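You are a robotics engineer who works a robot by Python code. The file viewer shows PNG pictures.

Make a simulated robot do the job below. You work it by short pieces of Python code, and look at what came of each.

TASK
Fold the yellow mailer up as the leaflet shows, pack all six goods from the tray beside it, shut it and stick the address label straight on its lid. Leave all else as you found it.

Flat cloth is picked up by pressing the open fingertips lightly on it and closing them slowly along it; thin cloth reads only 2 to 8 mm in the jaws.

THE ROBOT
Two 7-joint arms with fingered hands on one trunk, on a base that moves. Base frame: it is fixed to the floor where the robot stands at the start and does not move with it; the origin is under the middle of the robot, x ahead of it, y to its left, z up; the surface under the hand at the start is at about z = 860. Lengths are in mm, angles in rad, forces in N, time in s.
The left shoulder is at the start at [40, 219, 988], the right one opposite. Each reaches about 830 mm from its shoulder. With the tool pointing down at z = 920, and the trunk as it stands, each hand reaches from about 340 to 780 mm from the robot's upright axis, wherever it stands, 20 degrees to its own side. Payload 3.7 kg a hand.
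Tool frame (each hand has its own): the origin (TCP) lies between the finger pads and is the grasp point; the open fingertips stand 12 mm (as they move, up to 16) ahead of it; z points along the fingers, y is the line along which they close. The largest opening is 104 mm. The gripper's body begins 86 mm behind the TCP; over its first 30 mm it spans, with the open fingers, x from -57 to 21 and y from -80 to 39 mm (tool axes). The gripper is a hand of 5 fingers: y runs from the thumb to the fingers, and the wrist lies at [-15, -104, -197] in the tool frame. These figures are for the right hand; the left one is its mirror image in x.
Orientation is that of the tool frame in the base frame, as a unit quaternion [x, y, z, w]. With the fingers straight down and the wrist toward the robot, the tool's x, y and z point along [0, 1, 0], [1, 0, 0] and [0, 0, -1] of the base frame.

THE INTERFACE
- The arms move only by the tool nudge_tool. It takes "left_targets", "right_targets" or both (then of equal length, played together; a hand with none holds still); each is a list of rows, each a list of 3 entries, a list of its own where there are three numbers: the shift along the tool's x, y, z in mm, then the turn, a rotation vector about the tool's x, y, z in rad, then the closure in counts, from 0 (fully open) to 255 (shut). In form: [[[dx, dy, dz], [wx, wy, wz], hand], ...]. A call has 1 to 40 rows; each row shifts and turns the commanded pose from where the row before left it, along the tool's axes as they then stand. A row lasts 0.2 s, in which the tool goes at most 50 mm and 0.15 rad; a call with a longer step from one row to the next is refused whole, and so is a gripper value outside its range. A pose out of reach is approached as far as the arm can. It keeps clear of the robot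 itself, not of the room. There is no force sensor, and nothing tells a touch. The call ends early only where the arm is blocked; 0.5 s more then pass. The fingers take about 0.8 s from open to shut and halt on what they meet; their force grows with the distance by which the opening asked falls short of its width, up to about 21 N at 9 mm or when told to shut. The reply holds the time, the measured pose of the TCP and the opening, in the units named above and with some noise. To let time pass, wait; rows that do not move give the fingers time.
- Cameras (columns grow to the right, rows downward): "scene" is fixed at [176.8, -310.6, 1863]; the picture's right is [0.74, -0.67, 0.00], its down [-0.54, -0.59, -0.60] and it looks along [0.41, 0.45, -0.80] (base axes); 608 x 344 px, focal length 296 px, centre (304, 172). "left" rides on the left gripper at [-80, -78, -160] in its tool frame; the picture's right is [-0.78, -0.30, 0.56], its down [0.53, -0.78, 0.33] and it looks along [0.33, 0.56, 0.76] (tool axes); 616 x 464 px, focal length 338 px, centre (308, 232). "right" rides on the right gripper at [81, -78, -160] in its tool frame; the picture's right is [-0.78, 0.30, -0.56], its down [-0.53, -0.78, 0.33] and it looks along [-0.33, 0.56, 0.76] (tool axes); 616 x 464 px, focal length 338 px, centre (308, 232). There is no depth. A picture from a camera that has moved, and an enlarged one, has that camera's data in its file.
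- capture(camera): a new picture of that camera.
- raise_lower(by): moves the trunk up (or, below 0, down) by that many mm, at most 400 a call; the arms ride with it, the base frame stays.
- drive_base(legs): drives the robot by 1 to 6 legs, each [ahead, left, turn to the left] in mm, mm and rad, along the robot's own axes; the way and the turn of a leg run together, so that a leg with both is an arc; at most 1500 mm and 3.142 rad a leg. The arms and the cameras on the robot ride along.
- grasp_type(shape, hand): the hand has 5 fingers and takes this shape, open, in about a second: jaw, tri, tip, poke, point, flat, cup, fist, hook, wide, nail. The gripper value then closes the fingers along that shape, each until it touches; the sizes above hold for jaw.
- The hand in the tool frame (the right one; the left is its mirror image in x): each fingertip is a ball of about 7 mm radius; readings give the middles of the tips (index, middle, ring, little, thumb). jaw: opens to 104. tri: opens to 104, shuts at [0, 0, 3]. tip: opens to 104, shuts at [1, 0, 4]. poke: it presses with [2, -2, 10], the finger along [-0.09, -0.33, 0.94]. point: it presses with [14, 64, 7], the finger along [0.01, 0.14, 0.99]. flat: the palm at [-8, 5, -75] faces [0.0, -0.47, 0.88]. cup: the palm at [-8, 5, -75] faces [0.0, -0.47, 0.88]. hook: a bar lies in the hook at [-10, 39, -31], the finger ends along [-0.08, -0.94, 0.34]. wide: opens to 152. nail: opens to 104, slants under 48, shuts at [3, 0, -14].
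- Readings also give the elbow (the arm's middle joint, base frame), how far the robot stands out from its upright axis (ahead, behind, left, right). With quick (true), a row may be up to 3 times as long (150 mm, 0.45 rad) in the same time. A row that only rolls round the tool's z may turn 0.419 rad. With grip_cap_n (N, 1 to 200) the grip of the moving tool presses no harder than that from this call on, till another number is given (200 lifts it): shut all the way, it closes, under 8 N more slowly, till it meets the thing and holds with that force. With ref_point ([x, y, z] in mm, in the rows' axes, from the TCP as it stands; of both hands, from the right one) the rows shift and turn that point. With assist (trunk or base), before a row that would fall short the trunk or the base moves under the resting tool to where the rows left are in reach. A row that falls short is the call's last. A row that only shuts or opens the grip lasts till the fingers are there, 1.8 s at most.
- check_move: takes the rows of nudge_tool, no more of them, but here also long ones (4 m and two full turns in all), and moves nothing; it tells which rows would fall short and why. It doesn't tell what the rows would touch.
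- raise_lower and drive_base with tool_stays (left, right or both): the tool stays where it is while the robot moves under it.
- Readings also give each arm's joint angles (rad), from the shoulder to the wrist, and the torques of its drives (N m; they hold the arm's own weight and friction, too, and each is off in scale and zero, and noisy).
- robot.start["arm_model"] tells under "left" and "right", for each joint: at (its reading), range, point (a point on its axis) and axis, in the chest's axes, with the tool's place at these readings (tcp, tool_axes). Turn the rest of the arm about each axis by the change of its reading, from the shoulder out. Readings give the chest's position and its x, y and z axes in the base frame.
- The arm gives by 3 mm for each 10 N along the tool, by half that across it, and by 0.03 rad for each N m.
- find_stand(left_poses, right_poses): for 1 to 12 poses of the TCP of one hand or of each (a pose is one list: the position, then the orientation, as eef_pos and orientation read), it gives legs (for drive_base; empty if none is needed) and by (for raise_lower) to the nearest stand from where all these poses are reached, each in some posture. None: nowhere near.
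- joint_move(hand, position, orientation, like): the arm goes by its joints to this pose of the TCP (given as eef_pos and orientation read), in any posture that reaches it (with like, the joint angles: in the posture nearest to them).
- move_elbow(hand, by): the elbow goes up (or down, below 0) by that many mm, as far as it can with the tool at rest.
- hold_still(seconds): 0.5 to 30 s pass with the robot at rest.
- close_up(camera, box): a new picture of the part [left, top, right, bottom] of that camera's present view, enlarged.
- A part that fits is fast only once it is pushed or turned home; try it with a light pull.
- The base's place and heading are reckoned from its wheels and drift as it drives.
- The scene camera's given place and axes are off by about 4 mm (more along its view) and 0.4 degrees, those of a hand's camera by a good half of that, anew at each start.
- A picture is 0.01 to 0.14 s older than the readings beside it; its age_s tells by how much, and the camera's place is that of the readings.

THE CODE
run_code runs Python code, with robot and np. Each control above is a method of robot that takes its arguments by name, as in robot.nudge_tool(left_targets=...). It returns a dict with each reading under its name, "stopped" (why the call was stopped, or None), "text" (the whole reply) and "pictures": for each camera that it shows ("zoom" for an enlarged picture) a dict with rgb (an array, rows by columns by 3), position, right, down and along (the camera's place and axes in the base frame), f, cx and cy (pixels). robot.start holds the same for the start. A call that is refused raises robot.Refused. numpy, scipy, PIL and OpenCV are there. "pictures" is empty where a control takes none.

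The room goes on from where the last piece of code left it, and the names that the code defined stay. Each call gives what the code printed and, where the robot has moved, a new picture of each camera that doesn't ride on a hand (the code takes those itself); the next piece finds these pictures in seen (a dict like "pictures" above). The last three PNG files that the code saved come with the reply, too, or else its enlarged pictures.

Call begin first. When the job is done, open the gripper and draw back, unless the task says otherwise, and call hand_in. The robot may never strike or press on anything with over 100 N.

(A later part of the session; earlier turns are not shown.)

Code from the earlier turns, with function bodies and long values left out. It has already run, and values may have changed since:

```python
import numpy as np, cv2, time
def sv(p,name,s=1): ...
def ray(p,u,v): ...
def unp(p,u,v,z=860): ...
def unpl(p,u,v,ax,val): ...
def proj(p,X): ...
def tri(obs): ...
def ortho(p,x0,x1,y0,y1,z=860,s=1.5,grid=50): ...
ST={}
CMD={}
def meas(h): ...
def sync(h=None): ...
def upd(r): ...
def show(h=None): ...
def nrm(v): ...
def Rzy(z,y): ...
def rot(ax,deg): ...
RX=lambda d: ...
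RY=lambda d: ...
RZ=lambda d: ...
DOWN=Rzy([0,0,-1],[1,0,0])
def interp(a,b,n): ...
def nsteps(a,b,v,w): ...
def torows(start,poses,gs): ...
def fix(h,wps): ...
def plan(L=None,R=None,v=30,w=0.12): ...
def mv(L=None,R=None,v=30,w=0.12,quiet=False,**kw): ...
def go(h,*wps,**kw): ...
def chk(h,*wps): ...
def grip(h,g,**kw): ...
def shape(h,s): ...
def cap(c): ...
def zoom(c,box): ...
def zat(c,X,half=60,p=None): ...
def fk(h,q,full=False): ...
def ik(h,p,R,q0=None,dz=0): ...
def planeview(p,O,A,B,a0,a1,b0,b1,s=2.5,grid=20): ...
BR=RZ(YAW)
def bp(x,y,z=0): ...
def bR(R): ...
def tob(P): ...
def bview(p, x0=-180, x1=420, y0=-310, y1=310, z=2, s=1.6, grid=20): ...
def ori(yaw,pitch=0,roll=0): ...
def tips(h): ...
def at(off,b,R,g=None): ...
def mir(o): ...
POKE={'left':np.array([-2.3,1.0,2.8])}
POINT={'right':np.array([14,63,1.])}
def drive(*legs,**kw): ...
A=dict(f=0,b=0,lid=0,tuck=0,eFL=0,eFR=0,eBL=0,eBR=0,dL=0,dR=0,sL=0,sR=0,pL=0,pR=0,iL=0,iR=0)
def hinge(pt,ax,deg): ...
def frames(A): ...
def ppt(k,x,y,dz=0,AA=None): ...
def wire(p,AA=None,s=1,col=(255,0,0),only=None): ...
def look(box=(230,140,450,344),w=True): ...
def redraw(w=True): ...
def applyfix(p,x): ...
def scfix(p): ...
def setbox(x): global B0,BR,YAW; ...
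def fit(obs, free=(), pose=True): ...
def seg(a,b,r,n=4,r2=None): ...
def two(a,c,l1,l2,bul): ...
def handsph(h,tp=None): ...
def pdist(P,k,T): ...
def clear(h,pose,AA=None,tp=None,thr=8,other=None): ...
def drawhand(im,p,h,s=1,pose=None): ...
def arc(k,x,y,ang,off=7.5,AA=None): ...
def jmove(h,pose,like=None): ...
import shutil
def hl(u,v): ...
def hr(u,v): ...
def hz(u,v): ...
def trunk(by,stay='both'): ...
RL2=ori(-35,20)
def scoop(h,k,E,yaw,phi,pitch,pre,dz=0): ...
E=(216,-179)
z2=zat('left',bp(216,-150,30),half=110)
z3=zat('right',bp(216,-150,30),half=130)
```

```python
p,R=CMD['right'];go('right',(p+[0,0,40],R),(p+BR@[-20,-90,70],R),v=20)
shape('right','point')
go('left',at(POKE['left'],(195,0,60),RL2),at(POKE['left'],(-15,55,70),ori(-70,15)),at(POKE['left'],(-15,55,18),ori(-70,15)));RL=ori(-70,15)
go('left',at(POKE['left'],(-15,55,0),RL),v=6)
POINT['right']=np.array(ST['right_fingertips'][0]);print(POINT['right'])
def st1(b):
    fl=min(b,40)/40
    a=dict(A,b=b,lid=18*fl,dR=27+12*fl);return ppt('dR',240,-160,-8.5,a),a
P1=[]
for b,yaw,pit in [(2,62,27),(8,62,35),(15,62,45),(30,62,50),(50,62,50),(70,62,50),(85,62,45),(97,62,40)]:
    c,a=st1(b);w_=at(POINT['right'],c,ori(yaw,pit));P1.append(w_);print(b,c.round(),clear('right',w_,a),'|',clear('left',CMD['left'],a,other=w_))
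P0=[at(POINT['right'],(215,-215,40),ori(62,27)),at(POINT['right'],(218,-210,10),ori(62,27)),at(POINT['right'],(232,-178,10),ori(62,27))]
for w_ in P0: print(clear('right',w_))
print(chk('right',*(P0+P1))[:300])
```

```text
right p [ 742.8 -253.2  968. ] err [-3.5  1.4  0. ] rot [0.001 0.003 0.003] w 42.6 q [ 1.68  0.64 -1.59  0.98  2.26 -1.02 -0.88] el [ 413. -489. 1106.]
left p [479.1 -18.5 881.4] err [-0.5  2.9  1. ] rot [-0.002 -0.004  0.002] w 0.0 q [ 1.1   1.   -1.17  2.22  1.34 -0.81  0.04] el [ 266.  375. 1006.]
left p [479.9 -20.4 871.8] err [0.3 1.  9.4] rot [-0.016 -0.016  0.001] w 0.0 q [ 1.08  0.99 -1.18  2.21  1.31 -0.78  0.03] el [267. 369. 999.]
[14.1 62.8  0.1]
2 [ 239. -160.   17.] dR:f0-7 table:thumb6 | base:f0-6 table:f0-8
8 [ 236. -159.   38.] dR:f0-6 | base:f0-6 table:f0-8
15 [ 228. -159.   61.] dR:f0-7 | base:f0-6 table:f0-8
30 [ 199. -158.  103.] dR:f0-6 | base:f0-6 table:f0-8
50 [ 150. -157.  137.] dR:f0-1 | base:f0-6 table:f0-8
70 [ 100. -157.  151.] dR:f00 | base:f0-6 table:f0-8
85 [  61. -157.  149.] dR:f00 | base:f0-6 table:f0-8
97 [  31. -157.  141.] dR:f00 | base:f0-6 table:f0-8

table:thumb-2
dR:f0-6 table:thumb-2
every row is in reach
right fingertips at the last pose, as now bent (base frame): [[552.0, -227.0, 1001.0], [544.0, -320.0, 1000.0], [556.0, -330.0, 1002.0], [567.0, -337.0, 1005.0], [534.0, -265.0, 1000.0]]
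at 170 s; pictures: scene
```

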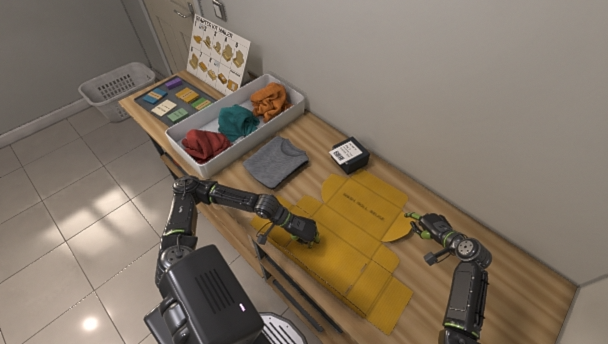

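```python
P0=[at(POINT['right'],(215,-220,45),ori(62,27)),at(POINT['right'],(220,-208,12),ori(62,26)),at(POINT['right'],(234,-176,12),ori(62,27))]
go('right',P0[0]);go('right',*P0[1:],v=8);go('right',*P1[:4],v=8,w=0.06)
A.update(st1(30)[1]);look()
```

```text
right p [ 738.3 -319.6  877.4] err [-2.4  0.2  0.8] rot [ 0.007  0.001 -0.003] w 95.8 q [ 1.35  0.71 -1.36  0.77  2.52 -1.13 -1.44] el [ 394. -507. 1033.]
right p [ 750.2 -273.9  843.1] err [-2.9 -0.4 -0.5] rot [-0.003 -0.004 -0.003] w 95.8 q [ 1.27  0.59 -1.27  0.7   2.42 -1.08 -1.44] el [ 414. -472. 1009.]
right p [ 720.1 -247.1  915.9] err [-0.8 -0.9  1.1] rot [-0.008  0.003  0.001] w 0.0 q [ 0.99  0.68 -0.8   1.03  2.46 -1.02 -1.46] el [ 371. -504.  957.]
at 178 s; pictures: scene, h.png, a.png
```

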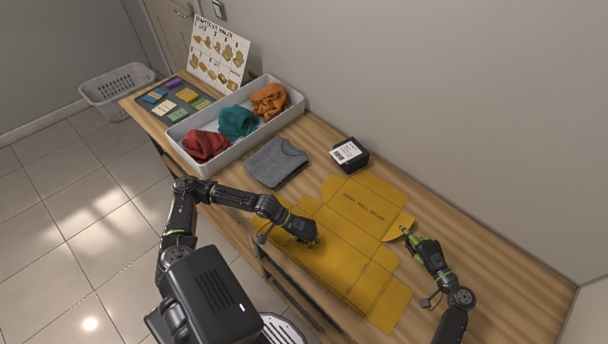

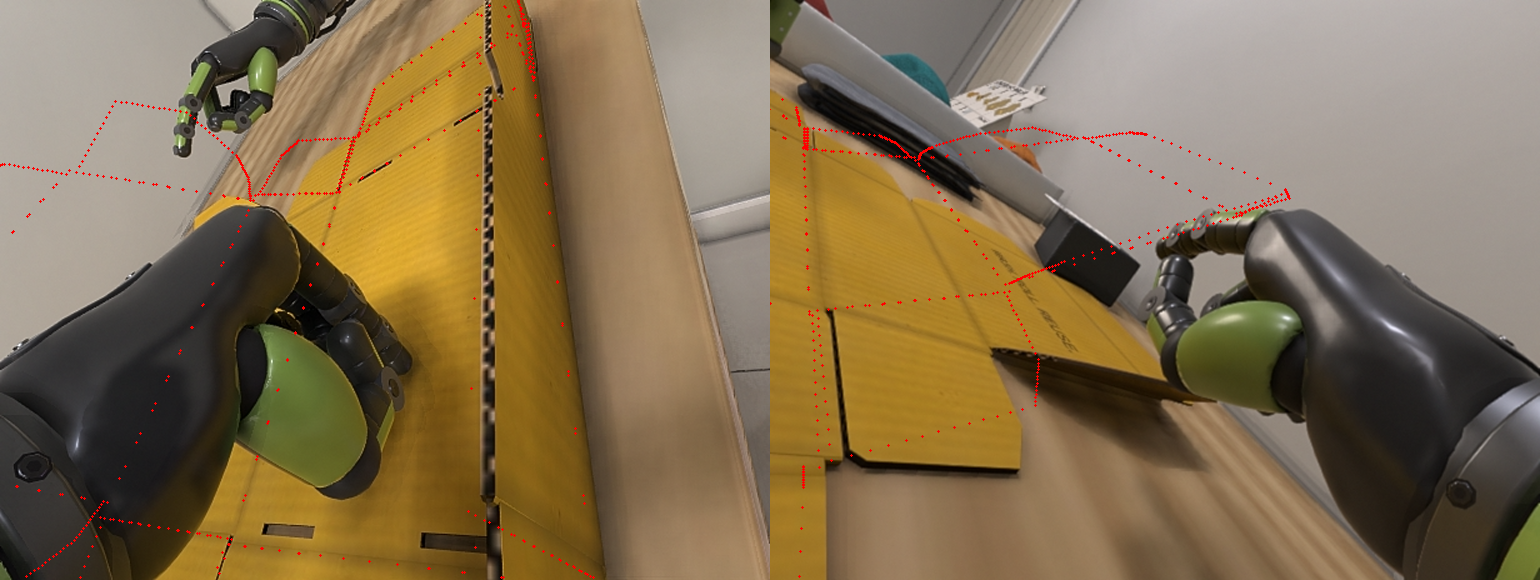

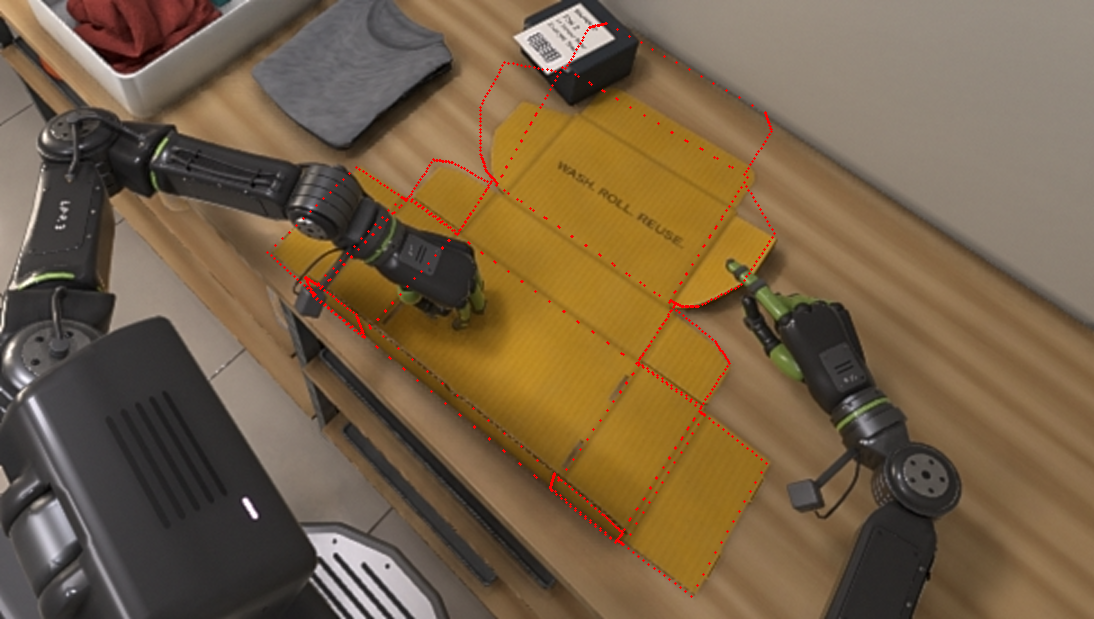

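```python
A.update(b=0,lid=0,dR=30)
fit([hz(775,238)+('dR',303,-192),hz(748,287)+('dR',238,-192),hr(993,351)+('dR',168,-123.5),hr(1019,470)+('eBR',147,-212),hr(830,311)+('eBR',89,-131),hl(288,531)+('base',46,127.5),hl(375,172)+('base',46,-127.5)],free=['dR'])
P0=[at(POINT['right'],(215,-225,90),ori(62,35)),at(POINT['right'],(220,-210,13),ori(62,26)),at(POINT['right'],(232,-176,12),ori(62,27))]
P1=[at(POINT['right'],c,ori(y_,p_)) for c,y_,p_ in [((234,-155,17),64,33),((234,-135,24),66,43),((234,-112,28),68,50),((232,-88,32),70,54)]]
for w_ in P1: print(clear('right',w_,dict(A,b=14,lid=5)))
print(chk('right',*(P0+P1))[:300])
go('right',P0[0]);go('right',P0[1],v=20);go('right',P0[2],*P1,v=7,w=0.06)
A.update(b=14,lid=5);look()
```

```text
fit [502.4 -78.5] 9.93 {'dR': np.float64(22.7)} res [-1.2  2.8  0.6 -2.8 -2.7  0.5 -0.4  1.2 -0.9  4.4  0.8  1.2 -3.7  3.5]
dR:f0-0 table:thumb-2
dR:f0-7 table:thumb-9
lid:f0-8 dR:f0-9 iR:cam3 table:thumb-17
lid:f0-5 dR:palm-10 iR:cam-10 table:wrist-29
right hand would fall short: row 6, 7 (row 6: joint 4 at its end (1 is at the shoulder); short by 28.0 mm and 0.122 rad; the last pose is in reach with the trunk moved by -50.0 mm; with assist the robot looks for a place from which the rows are in reach)
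right fingertips at the last pose, as now ben
right p [ 750.5 -315.8  914.2] err [0.1 0.6 0.1] rot [0.    0.002 0.   ] w 0.0 q [ 1.26  0.6  -0.92  0.6   2.27 -1.32 -1.44] el [ 411. -482. 1015.]
right p [ 748.  -305.6  847.3] err [-3.2 -0.1  1.7] rot [0.002 0.    0.   ] w 0.0 q [ 1.23  0.54 -0.97  0.56  2.15 -1.28 -1.46] el [ 414. -466.  997.]
['right hand out of reach, approached as far as the arm can: row 16 (row 16: the arm is stretched; short by 6.0 mm and 0.017 rad)']
right p [ 755.3 -213.9  845.7] err [0. 0. 0.] rot [0. 0. 0.] w 0.0 q [ 1.24  0.29 -1.01  0.19  2.52 -1.38 -1.77] el [ 438. -387.  988.]
at 187 s; pictures: scene, h.png, a.png
```

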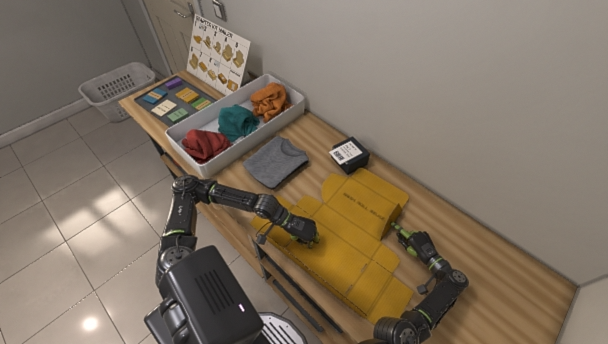

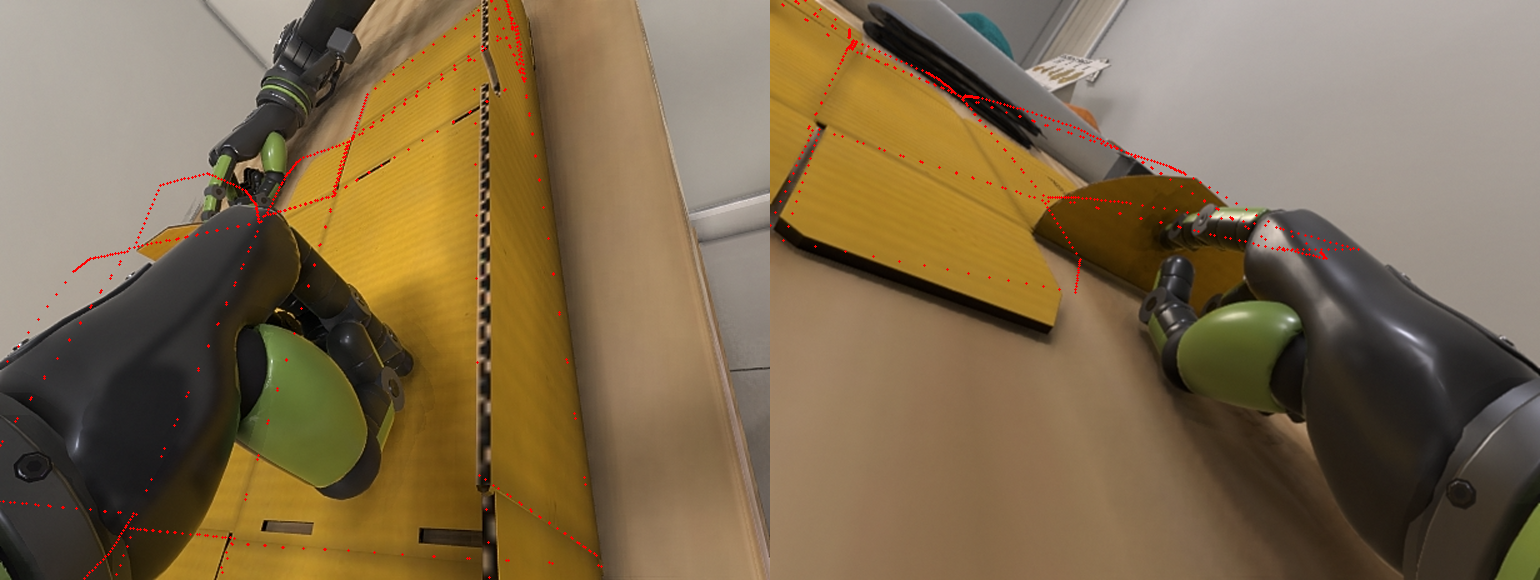

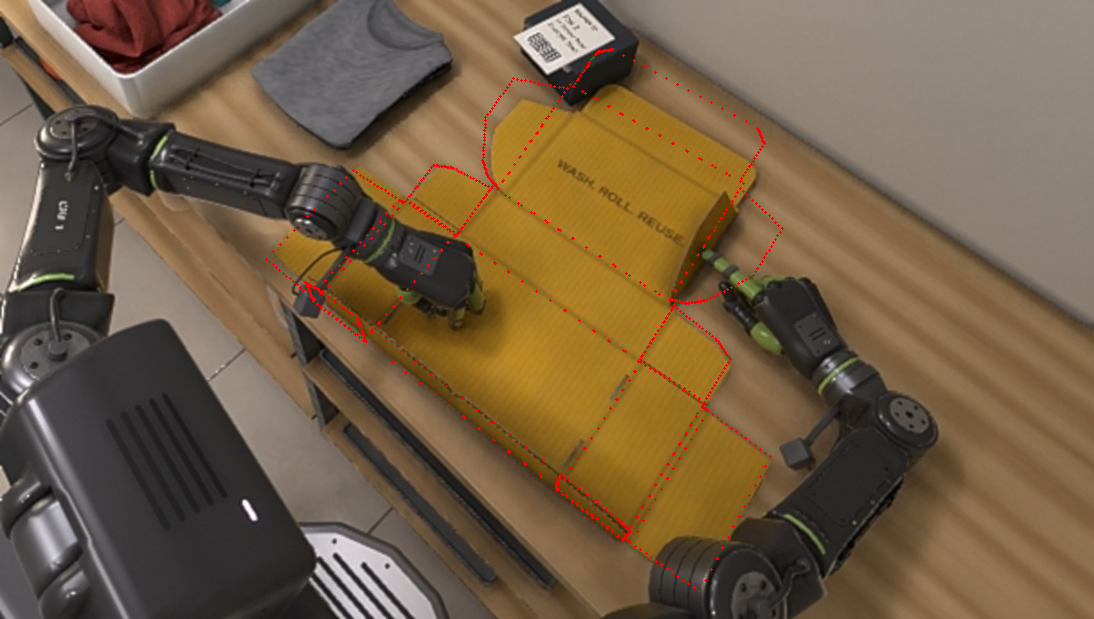

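```python
p,R=CMD['right'];go('right',(p+BR@[-30,-70,15],R),at(POINT['right'],(180,-230,130),ori(62,25)),v=15)
A.update(b=0,lid=0,dR=45)
def orib(rho,yaw,pitch=0): return BR@RY(-rho)@RZ(yaw)@RY(-pitch)@DOWN
shape('right','tri');grip('right',100);print(ST['right_width'],ST['right_fingertips'])
go('right',(bp(215,-165,110),orib(40,90,15)))
look()
```

```text
right p [ 712.2 -332.4  961.3] err [-2.9  0.2 -2.3] rot [-0.004 -0.002 -0.006] w 0.0 q [ 1.34  0.78 -1.    0.96  2.16 -1.28 -1.14] el [ 386. -530. 1040.]
64.2 [[9.3, 38.9, 3.5], [-9.6, 37.6, 4.6], [-23.5, -8.2, -56.2], [-36.0, -8.2, -61.3], [0.6, -39.6, 3.3]]
right p [ 741.4 -204.5  965.4] err [-1.2 -0.5 -4.6] rot [-0.011 -0.003 -0.001] w 64.0 q [ 1.32  0.6  -0.99  1.12  1.97 -1.12 -1.71] el [ 417. -478. 1028.]
at 195 s; pictures: scene, h.png, a.png
```

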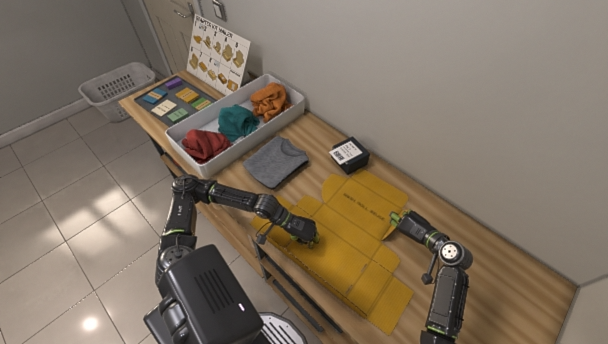

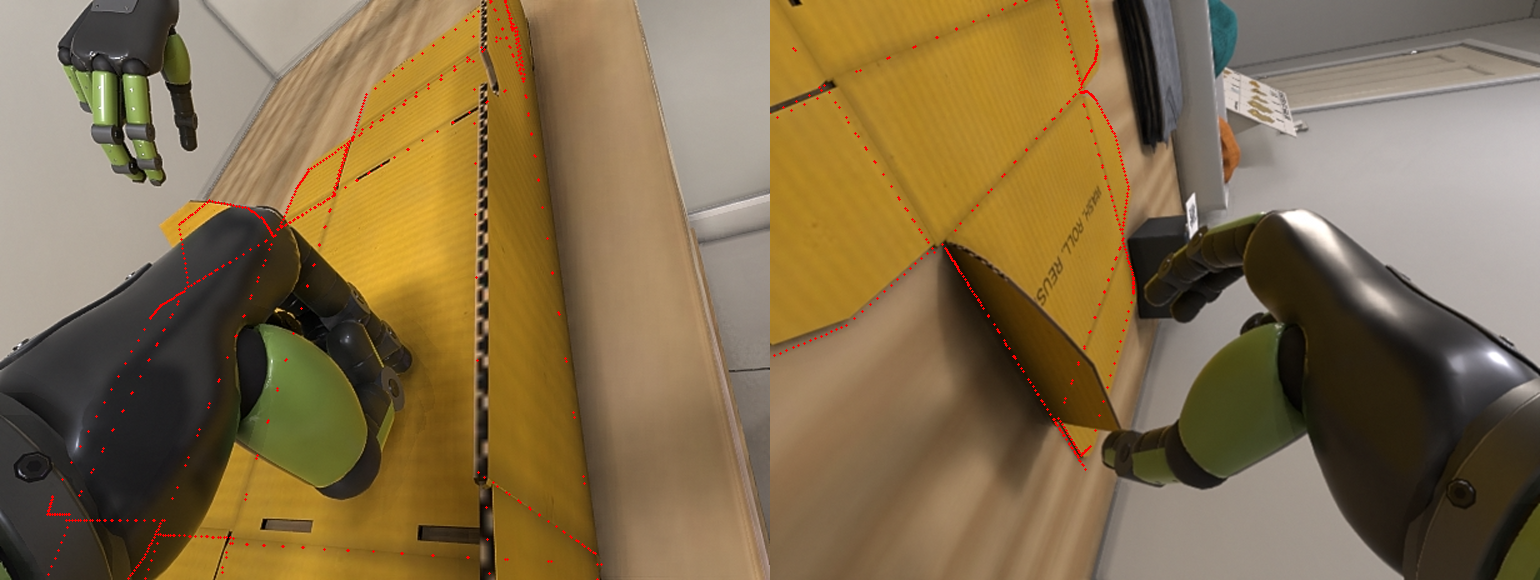

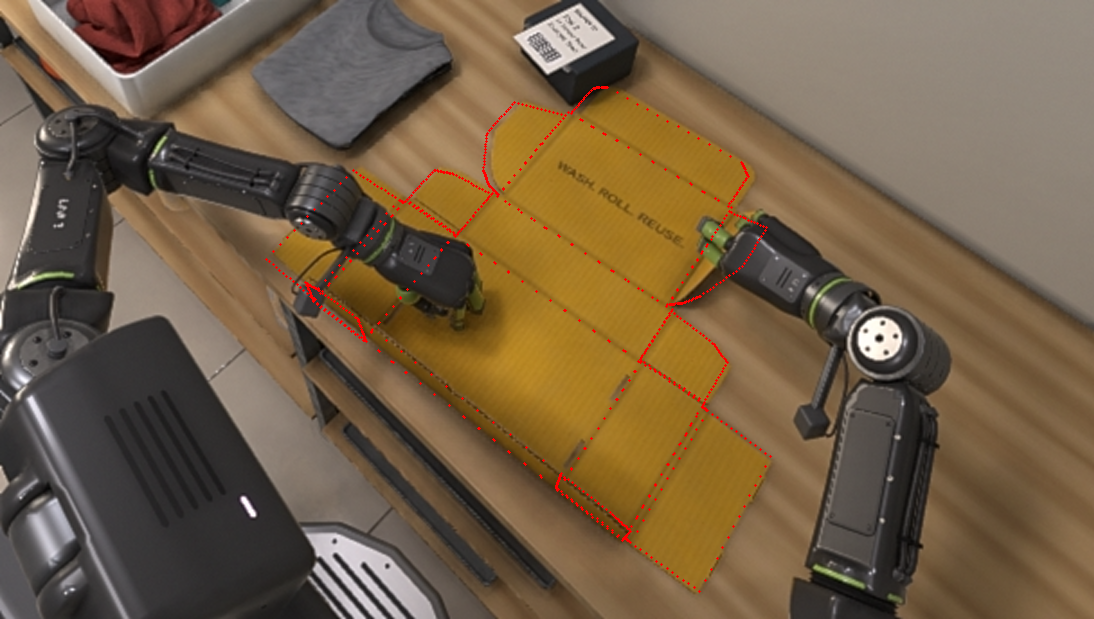

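```python
fit([hr(1085,353)+('dR',238,-192),hr(1120,430)+('dR',303,-192),hl(160,224)+('dR',303,-192)],free=['dR'],pose=False)
def st2(b,rho,fl=None):
    fl=min(b,40)/40*15 if fl is None else fl
    a=dict(A,b=b,lid=fl,dR=78);return (bp(*ppt('dR',245,-168,0,a)),orib(rho,90,12)),a
for b,rho in [(0,40),(20,45),(40,50),(60,58),(80,66),(97,72)]:
    w_,a=st2(b,rho);print(b,tob(w_[0]).round(),clear('right',w_,a),'|',clear('left',CMD['left'],a,other=w_))
print(chk('right',*[st2(b,rho)[0] for b,rho in [(0,40),(20,45),(40,50),(60,58),(80,66),(97,72)]])[:300])
w_=st2(0,40)[0]
go('right',(w_[0]-w_[1][:,2]*40+BR@[0,-4,0],w_[1]),w_,v=12)
grip('right',255,grip_cap_n=12);print(ST['right_width'],ST['right_fingertips'])
go('right',*[st2(b,rho)[0] for b,rho in [(5,41),(10,42),(20,45),(30,47),(40,50)]],v=10);print(ST['right_width'])
A.update(st2(40,50)[1]);look()
```

```text
fit [502.4 -78.5] 9.93 {'dR': np.float64(72.5)} res [ 6.1 10.   1.5 -0.7 -4.2  7. ]
0 [ 245. -133.   45.]  | base:f0-6 table:f0-8
20 [ 211. -133.  104.]  | base:f0-6 table:f0-8
40 [ 157. -133.  142.] dR:f23 | base:f0-6 table:f0-8
60 [ 105. -133.  158.] dR:f2-3 | base:f0-6 table:f0-8
80 [  50. -133.  155.] dR:f2-4 | base:f0-6 table:f0-8
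97 [   7. -133.  137.] dR:f3-4 | base:f0-6 table:f0-8
every row is in reach
right fingertips at the last pose, as now bent (base frame): [[517.0, -169.0, 985.0], [523.0, -169.0, 1002.0], [491.0, -232.0, 1032.0], [490.0, -234.0, 1045.0], [548.0, -242.0, 990.0]]
right p [ 766.6 -164.3  900.9] err [-0.   2.8 -4.1] rot [-0.004 -0.004 -0.001] w 64.0 q [ 1.27  0.47 -1.05  0.99  1.92 -1.   -1.78] el [ 426. -441. 1005.]
0.9 [[9.3, 0.5, 3.5], [-10.0, 0.5, 0.7], [-25.6, -5.7, -64.3], [-37.2, -6.1, -70.2], [0.3, -13.4, 2.7]]
right p [ 680.2 -181.8  999.3] err [ 0.3  0.4 -3.1] rot [-0.008 -0.007 -0.009] w 2.2 q [ 1.29  0.79 -1.02  1.64  1.78 -0.85 -1.43] el [ 378. -532. 1027.]
2.2
at 205 s; pictures: scene, h.png, a.png
```

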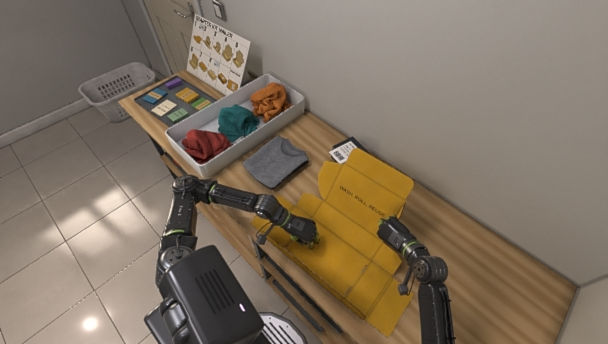

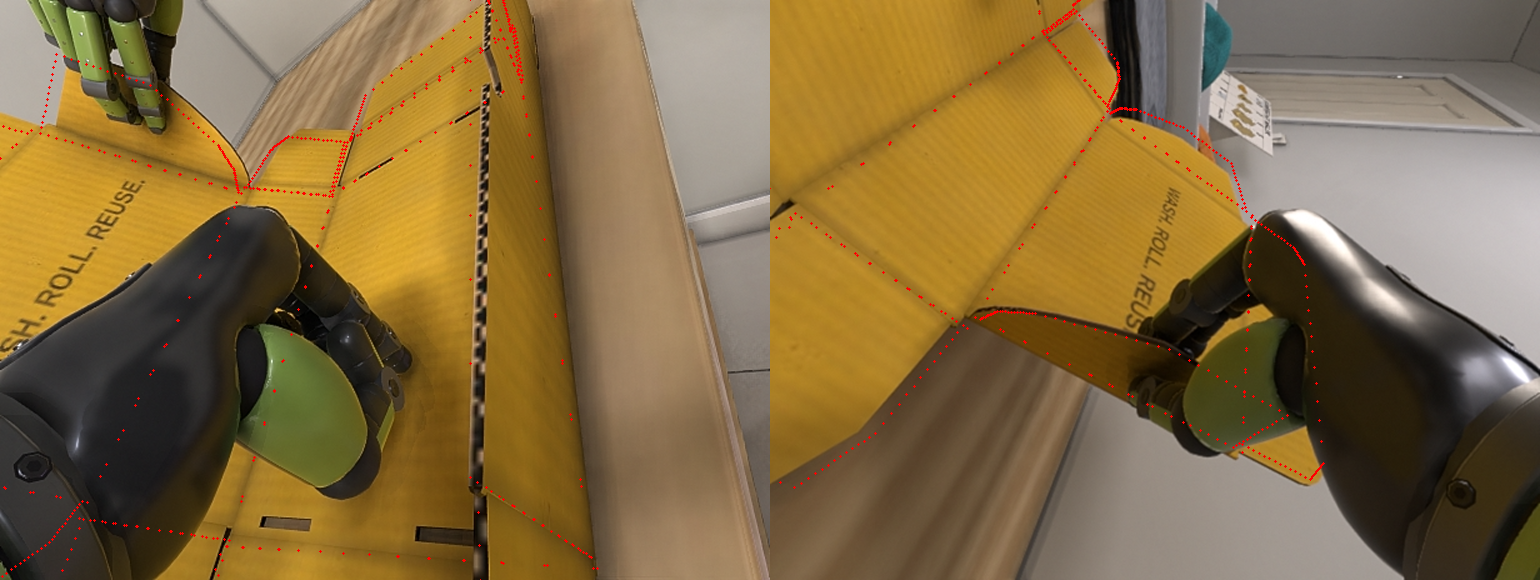

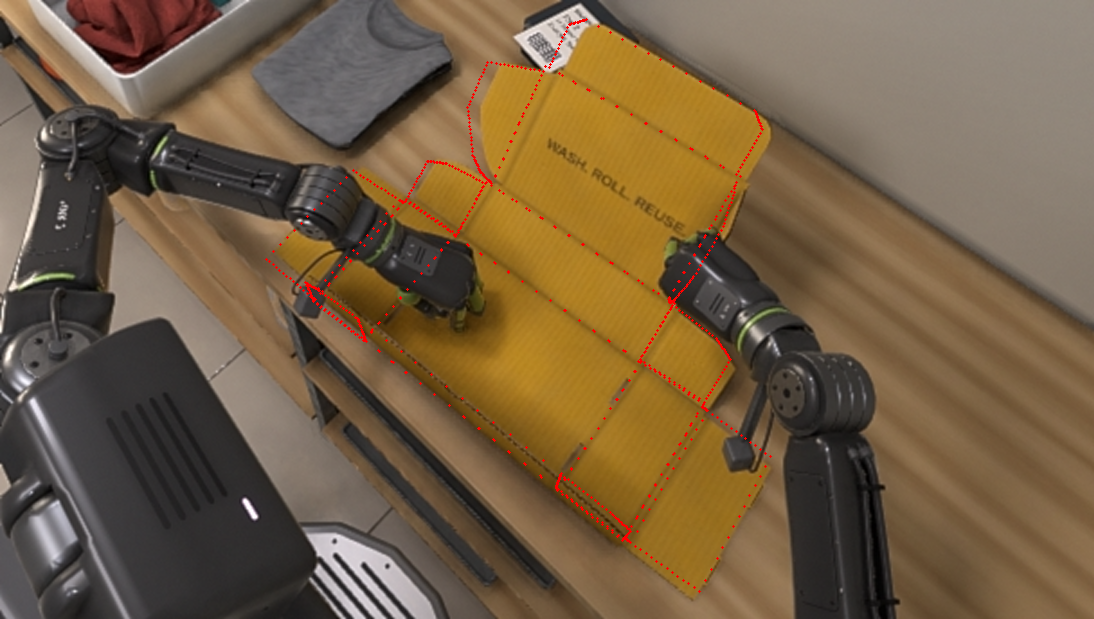

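```python
fit([hz(772,461)+('iR',81,-296),hz(694,600)+('iR',-81,-296),hl(285,523)+('base',46,127.5),hl(379,168)+('base',46,-127.5),hz(745,185)+('lid',335,-123.5),hz(553,72)+('lid',335,123.5),hr(968,317)+('dR',168,-123.5),hr(1110,116)+('lid',167,123.5),hl(248,186)+('dR',168,-123.5),hl(66,68)+('dR',303,-192)],free=['b','lid','dR'])
G=np.linalg.inv(frames(A)['dR'])@np.r_[tob(meas('right')[0]),1];print(G)
def st3(b,rho,fl):
    a=dict(A,b=b,lid=fl);return (bp(*(frames(a)['dR']@G)[:3]),orib(rho,90,12)),a
fl=A['lid']
S=[st3(b,rho,fl) for b,rho in [(50,56),(60,62),(70,68),(80,73),(90,78)]]
for w_,a in S: print(tob(w_[0]).round(),clear('right',w_,a),'|',clear('left',CMD['left'],a,other=w_))
t=chk('right',*[s_[0] for s_ in S]);print(t[:200])
if t.startswith('every'):
    go('right',*[s_[0] for s_ in S],v=10);print(ST['right_width']);A.update(S[-1][1]);look((230,110,450,344))
```

```text
fit [498.  -81.7] 8.6 {'b': np.float64(39.4), 'lid': np.float64(7.4), 'dR': np.float64(76.0)} res [-1.4  4.1  0.2  1.4  2.6  2.  -3.6  2.4  1.7 -1.9  3.1 -1.7 -0.2  1.3 -2.9 -1.6 -1.5 -0.8 -0.3 -1. ]
[ 241.504 -169.787   10.209    1.   ]
[ 139. -126.  151.] dR:thumb-4 | base:f0-6 table:f0-8
[ 112. -126.  158.] dR:thumb-4 | base:f0-6 table:f0-8
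[  84. -126.  160.] dR:thumb-4 | base:f0-6 table:f0-8
[  57. -126.  157.] dR:thumb-4 | base:f0-6 table:f0-8
[  30. -126.  150.] dR:thumb-4 | base:f0-6 table:f0-8
every row is in reach
right fingertips at the last pose, as now bent (base frame): [[546.0, -198.0, 998.0], [548.0, -198.0, 1015.0], [492.0, -225.0, 1043.0], [491.0, -228.0, 1055.0], [552.0, -210.0, 1
right p [ 544.3 -202.  1007.8] err [-2.3  0.  -2. ] rot [-0.002 -0.022 -0.009] w 0.0 q [ 0.92  1.24 -0.95  2.37  1.04 -0.29 -1.04] el [ 257. -619. 1018.]
0.0
at 208 s; pictures: scene, h.png, a.png
```

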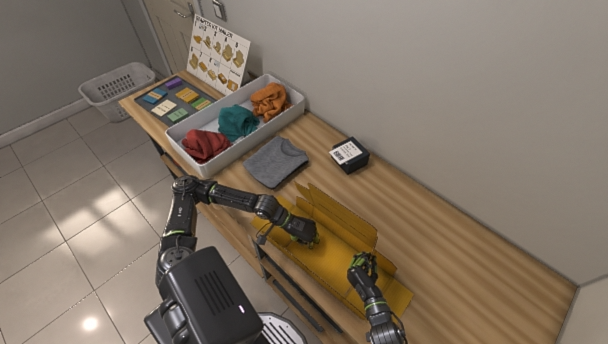

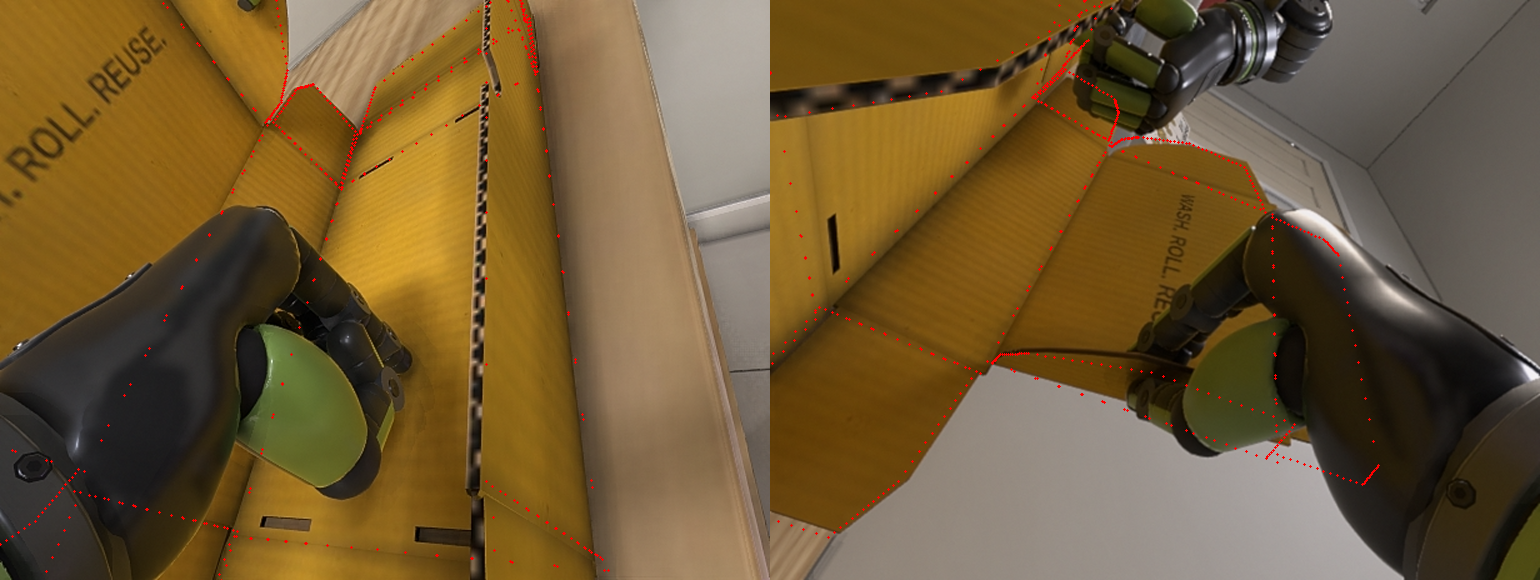

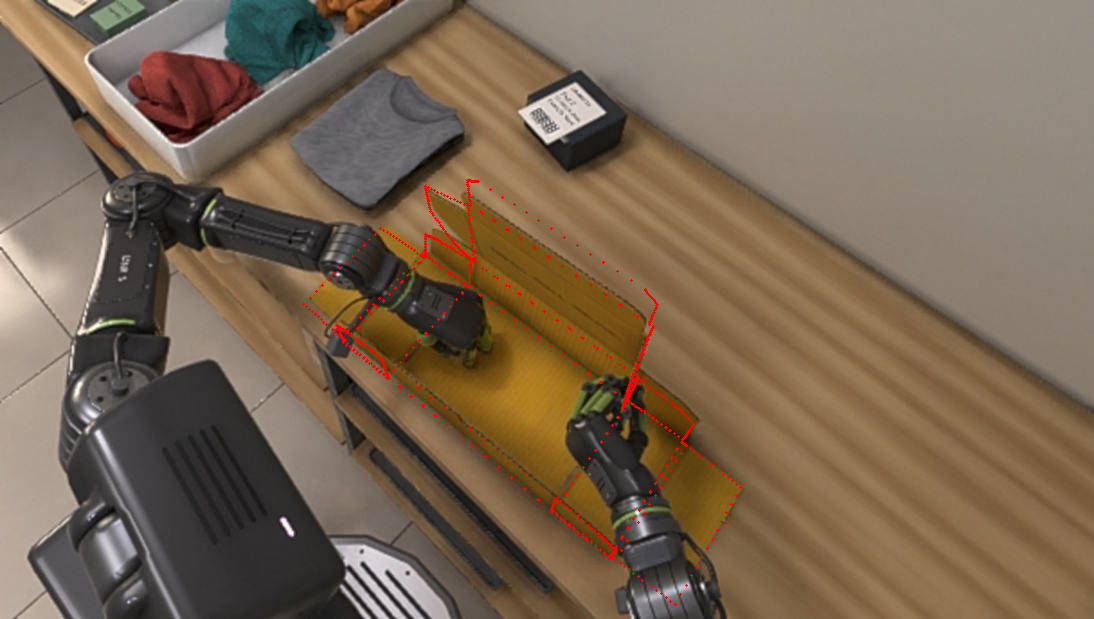

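```python
S=[st3(b,rho,fl) for b,rho,fl in [(80,73,7),(70,66,4),(60,58,2),(52,52,0)]]
go('right',*[s_[0] for s_ in S],v=12)
grip('right',110)
p,R=CMD['right'];go('right',(p-R[:,2]*55,R),v=15)
go('right',(bp(60,-270,200),ori(70,20)))
A.update(b=50,lid=0,dR=72);look()
```

```text
right p [ 658.6 -185.3 1009.7] err [-1.6 -0.5 -2.9] rot [-0.008 -0.005 -0.008] w 0.8 q [ 1.33  0.87 -1.08  1.76  1.75 -0.78 -1.34] el [ 365. -548. 1038.]
right p [ 618.9 -203.3 1041.7] err [-1.  -0.8 -4. ] rot [-0.006 -0.007 -0.006] w 59.1 q [ 1.37  0.98 -1.03  1.91  1.77 -0.82 -1.24] el [ 345. -573. 1049.]
right p [ 596.7 -337.8 1055.8] err [-1.   1.9 -4.2] rot [-0.006 -0.003 -0.001] w 59.1 q [ 1.47  1.04 -1.    1.43  2.21 -1.4  -0.85] el [ 326. -585. 1075.]
at 216 s; pictures: scene, h.png, a.png
```

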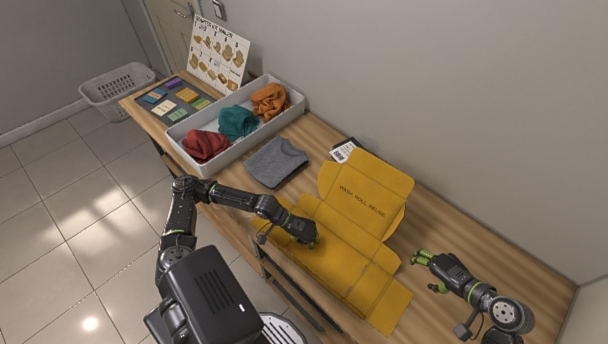

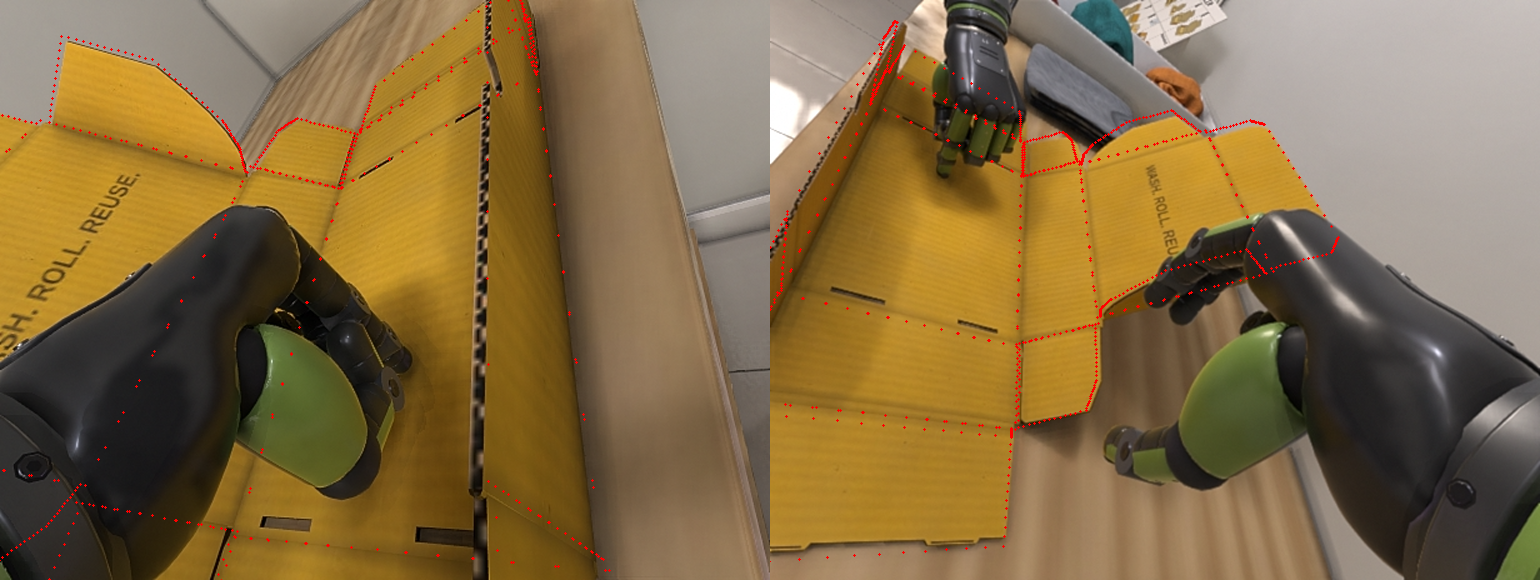

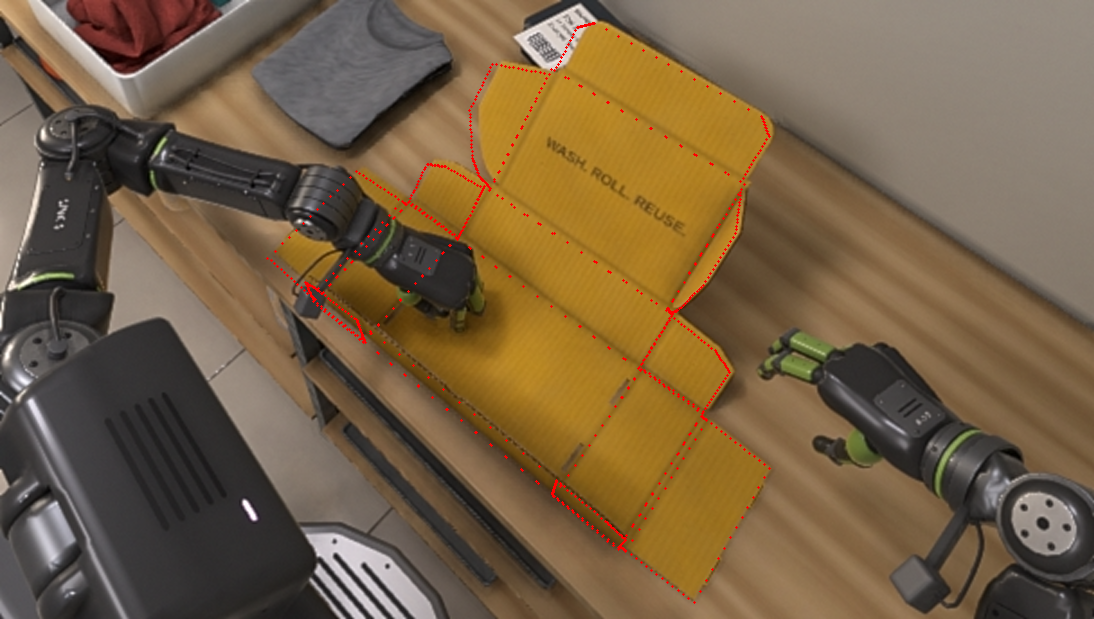

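```python
A.update(b=49,lid=0,dR=66)
go('left',at(POKE['left'],(-15,55,40),RL),(bp(-10,200,130),ori(-80,10)))
shape('left','jaw');grip('left',70);print(ST['left_fingertips'])
shape('right','point');POINT['right']=np.array(ST['right_fingertips'][0])
aF=dict(A,b=130,lid=12)
for x_,y_,yaw,pit in [(-35,232,-90,0),(-45,232,-90,0),(-30,236,-75,0)]:
    print(x_,y_,yaw,clear('left',(bp(x_,y_,12),ori(yaw,pit)),aF))
def st4(b,yaw,pit,s=228,by=-100):
    fl=np.clip((b-49)/40,0,1)*11;a=dict(A,b=b,lid=fl);return at(POINT['right'],ppt('lid',s,by,-8.5,a),ori(yaw,pit)),a
S=[st4(*x) for x in [(47,80,48),(60,85,48),(75,88,48),(90,90,45),(105,90,40),(118,90,35),(130,90,30)]]
for w_,a in S: print(a['b'],tob(w_[0]).round(),clear('right',w_,a))
print(chk('right',(bp(170,-280,150),ori(75,45)),*[s_[0] for s_ in S])[:300])
```

```text
left p [455.8 115.  990.6] err [-2.4  0.4  0.6] rot [-0.002  0.     0.002] w 0.0 q [ 1.28  1.27 -0.93  2.04  2.07 -1.22 -0.54] el [ 202.  413. 1062.]
[[-6.3, 43.8, 4.6], [11.2, 45.0, 4.2], [28.5, 46.2, 0.7], [42.4, 45.4, -13.2], [-0.6, -45.5, 3.0]]
-35 232 -90 dL:palm3 sL:f0-2 iL:thumb0 table:f00
-45 232 -90 dL:palm2 sL:f0-2 iL:thumb0 table:f00
-30 236 -75 eBL:f36 dL:palm6 sL:f0-2 iL:thumb0 table:f00
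47 [ 196. -144.   52.] lid:f0-6 dR:f0-5
60 [ 172. -143.   74.] lid:f0-7 dR:f0-8
75 [ 137. -143.   91.] lid:f0-3 dR:f0-3
90 [  97. -145.   98.] lid:f01 dR:f06
105 [  60. -149.   97.] lid:f01
118 [  31. -152.   89.] lid:f00
130 [   7. -155.   76.] lid:f01
every row is in reach
right fingertips at the last pose, as now bent (base frame): [[504.0, -180.0, 963.0], [541.0, -263.0, 973.0], [557.0, -266.0, 976.0], [570.0, -266.0, 979.0], [507.0, -221.0, 971.0]]
at 222 s; pictures: scene
```

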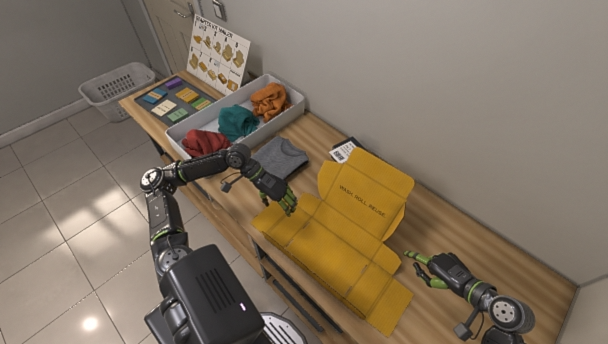

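```python
HL=(bp(-35,238,4),ori(-88,0))
go('left',(bp(-35,238,40),HL[1]),(bp(-35,238,18),HL[1]));go('left',HL,v=5)
w0=st4(39,80,48)[0];w1=(w0[0]+BR@[-8,-60,0],w0[1]);a0=dict(A)
print(clear('right',w1,a0),'|',clear('right',w0,a0))
go('right',(w1[0]+[0,0,50],w1[1]),w1,v=25);go('right',w0,v=12)
S=[st4(*x) for x in [(47,80,48),(60,85,48),(75,88,48),(90,90,45),(100,90,42),(110,90,38)]]
go('right',*[s_[0] for s_ in S],v=10);A.update(S[-1][1]);look()
```

```text
left p [425.7 149.5 875.3] err [-2.1  1.1 -2.7] rot [ 0.    -0.002  0.003] w 75.1 q [ 1.07  1.34 -1.03  2.09  1.94 -1.19 -0.79] el [ 176.  415. 1048.]
left p [427.5 148.1 872.8] err [-0.3 -0.3  8.8] rot [-0.005 -0.009  0.005] w 74.5 q [ 1.05  1.34 -1.03  2.09  1.94 -1.17 -0.81] el [ 176.  419. 1050.]
 | lid:f07 dR:f07
['right hand out of reach, approached as far as the arm can: row 8 (row 8: the arm is stretched; short by 7.0 mm and 0.017 rad)']
right p [ 721.8 -254.8  946.6] err [0. 0. 0.] rot [0. 0. 0.] w 96.1 q [ 1.38  0.37 -0.92  0.2   2.42 -1.67 -1.65] el [ 443. -413. 1035.]
right p [ 721.4 -192.9  897.3] err [-4.3  0.2  0.8] rot [-0.002  0.004  0.   ] w 96.1 q [ 1.32  0.24 -0.91  0.12  2.42 -1.61 -1.74] el [ 447. -369. 1010.]
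right p [ 568.6 -225.9  955.6] err [-0.1 -3.2  1.2] rot [ 0.007  0.002 -0.001] w 0.0 q [ 1.07  0.84 -0.88  1.43  2.42 -1.31 -1.24] el [ 352. -543.  982.]
at 234 s; pictures: scene, h.png, a.png
```

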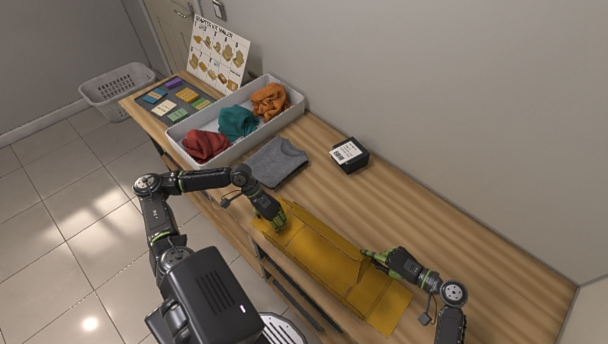

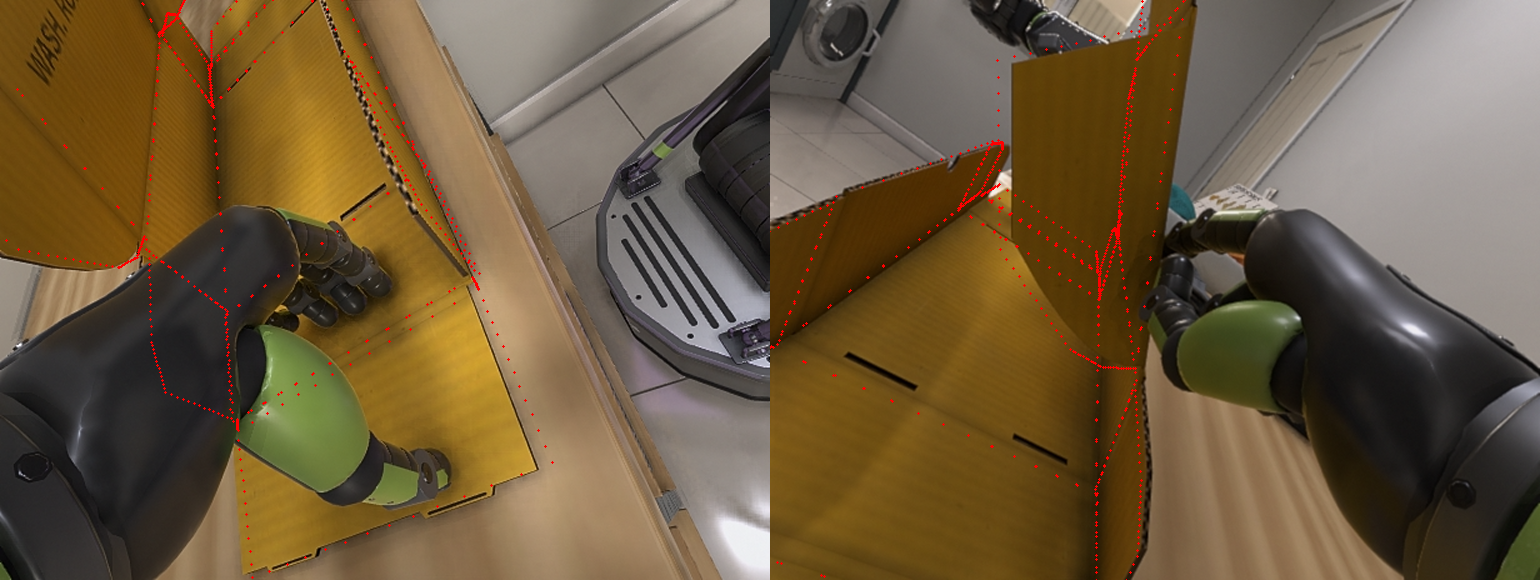

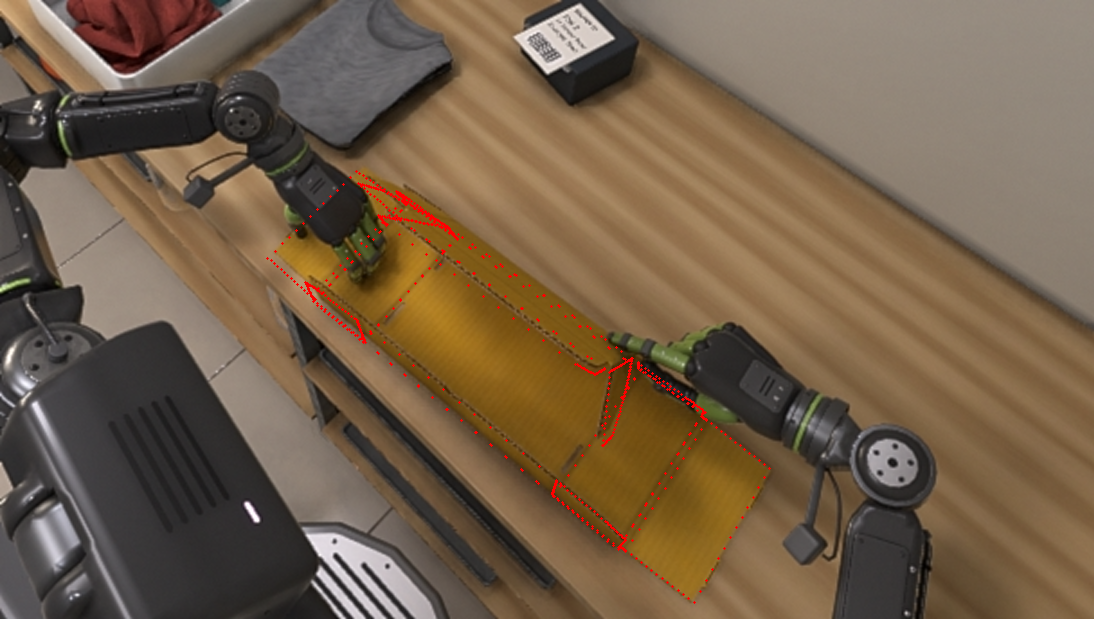

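```python
S=[st4(*x) for x in [(118,90,35),(126,90,31),(133,90,28)]]
go('right',*[s_[0] for s_ in S],v=8);A.update(S[-1][1]);look();shutil.copy('h.png','c.png')
S=[st4(*x) for x in [(120,90,34),(105,90,40),(90,90,45),(76,90,45)]]
go('right',*[s_[0] for s_ in S],v=12)
p,R=CMD['right'];go('right',(p+BR@[0,-110,20],R),(bp(0,-300,170),ori(60,25)))
A.update(b=90,lid=0);look()
```

```text
right p [ 522.3 -236.7  934.4] err [-0.3 -0.9  1.5] rot [ 0.001  0.007 -0.004] w 96.3 q [ 1.08  0.98 -0.94  1.69  2.33 -1.24 -1.12] el [ 324. -578.  997.]
right p [ 651.1 -206.6  955.2] err [-2.5 -1.9  1. ] rot [-0.001  0.004  0.001] w 0.0 q [ 1.2   0.54 -0.89  0.87  2.43 -1.51 -1.41] el [ 411. -464.  989.]
right p [ 541.5 -379.9 1030.9] err [-1.4 -1.6  0.9] rot [ 0.005 -0.    -0.001] w 0.0 q [ 1.12  1.38 -0.77  1.74  2.32 -1.16 -0.84] el [ 232. -633. 1062.]
at 243 s; pictures: scene, c.png, h.png, a.png
```

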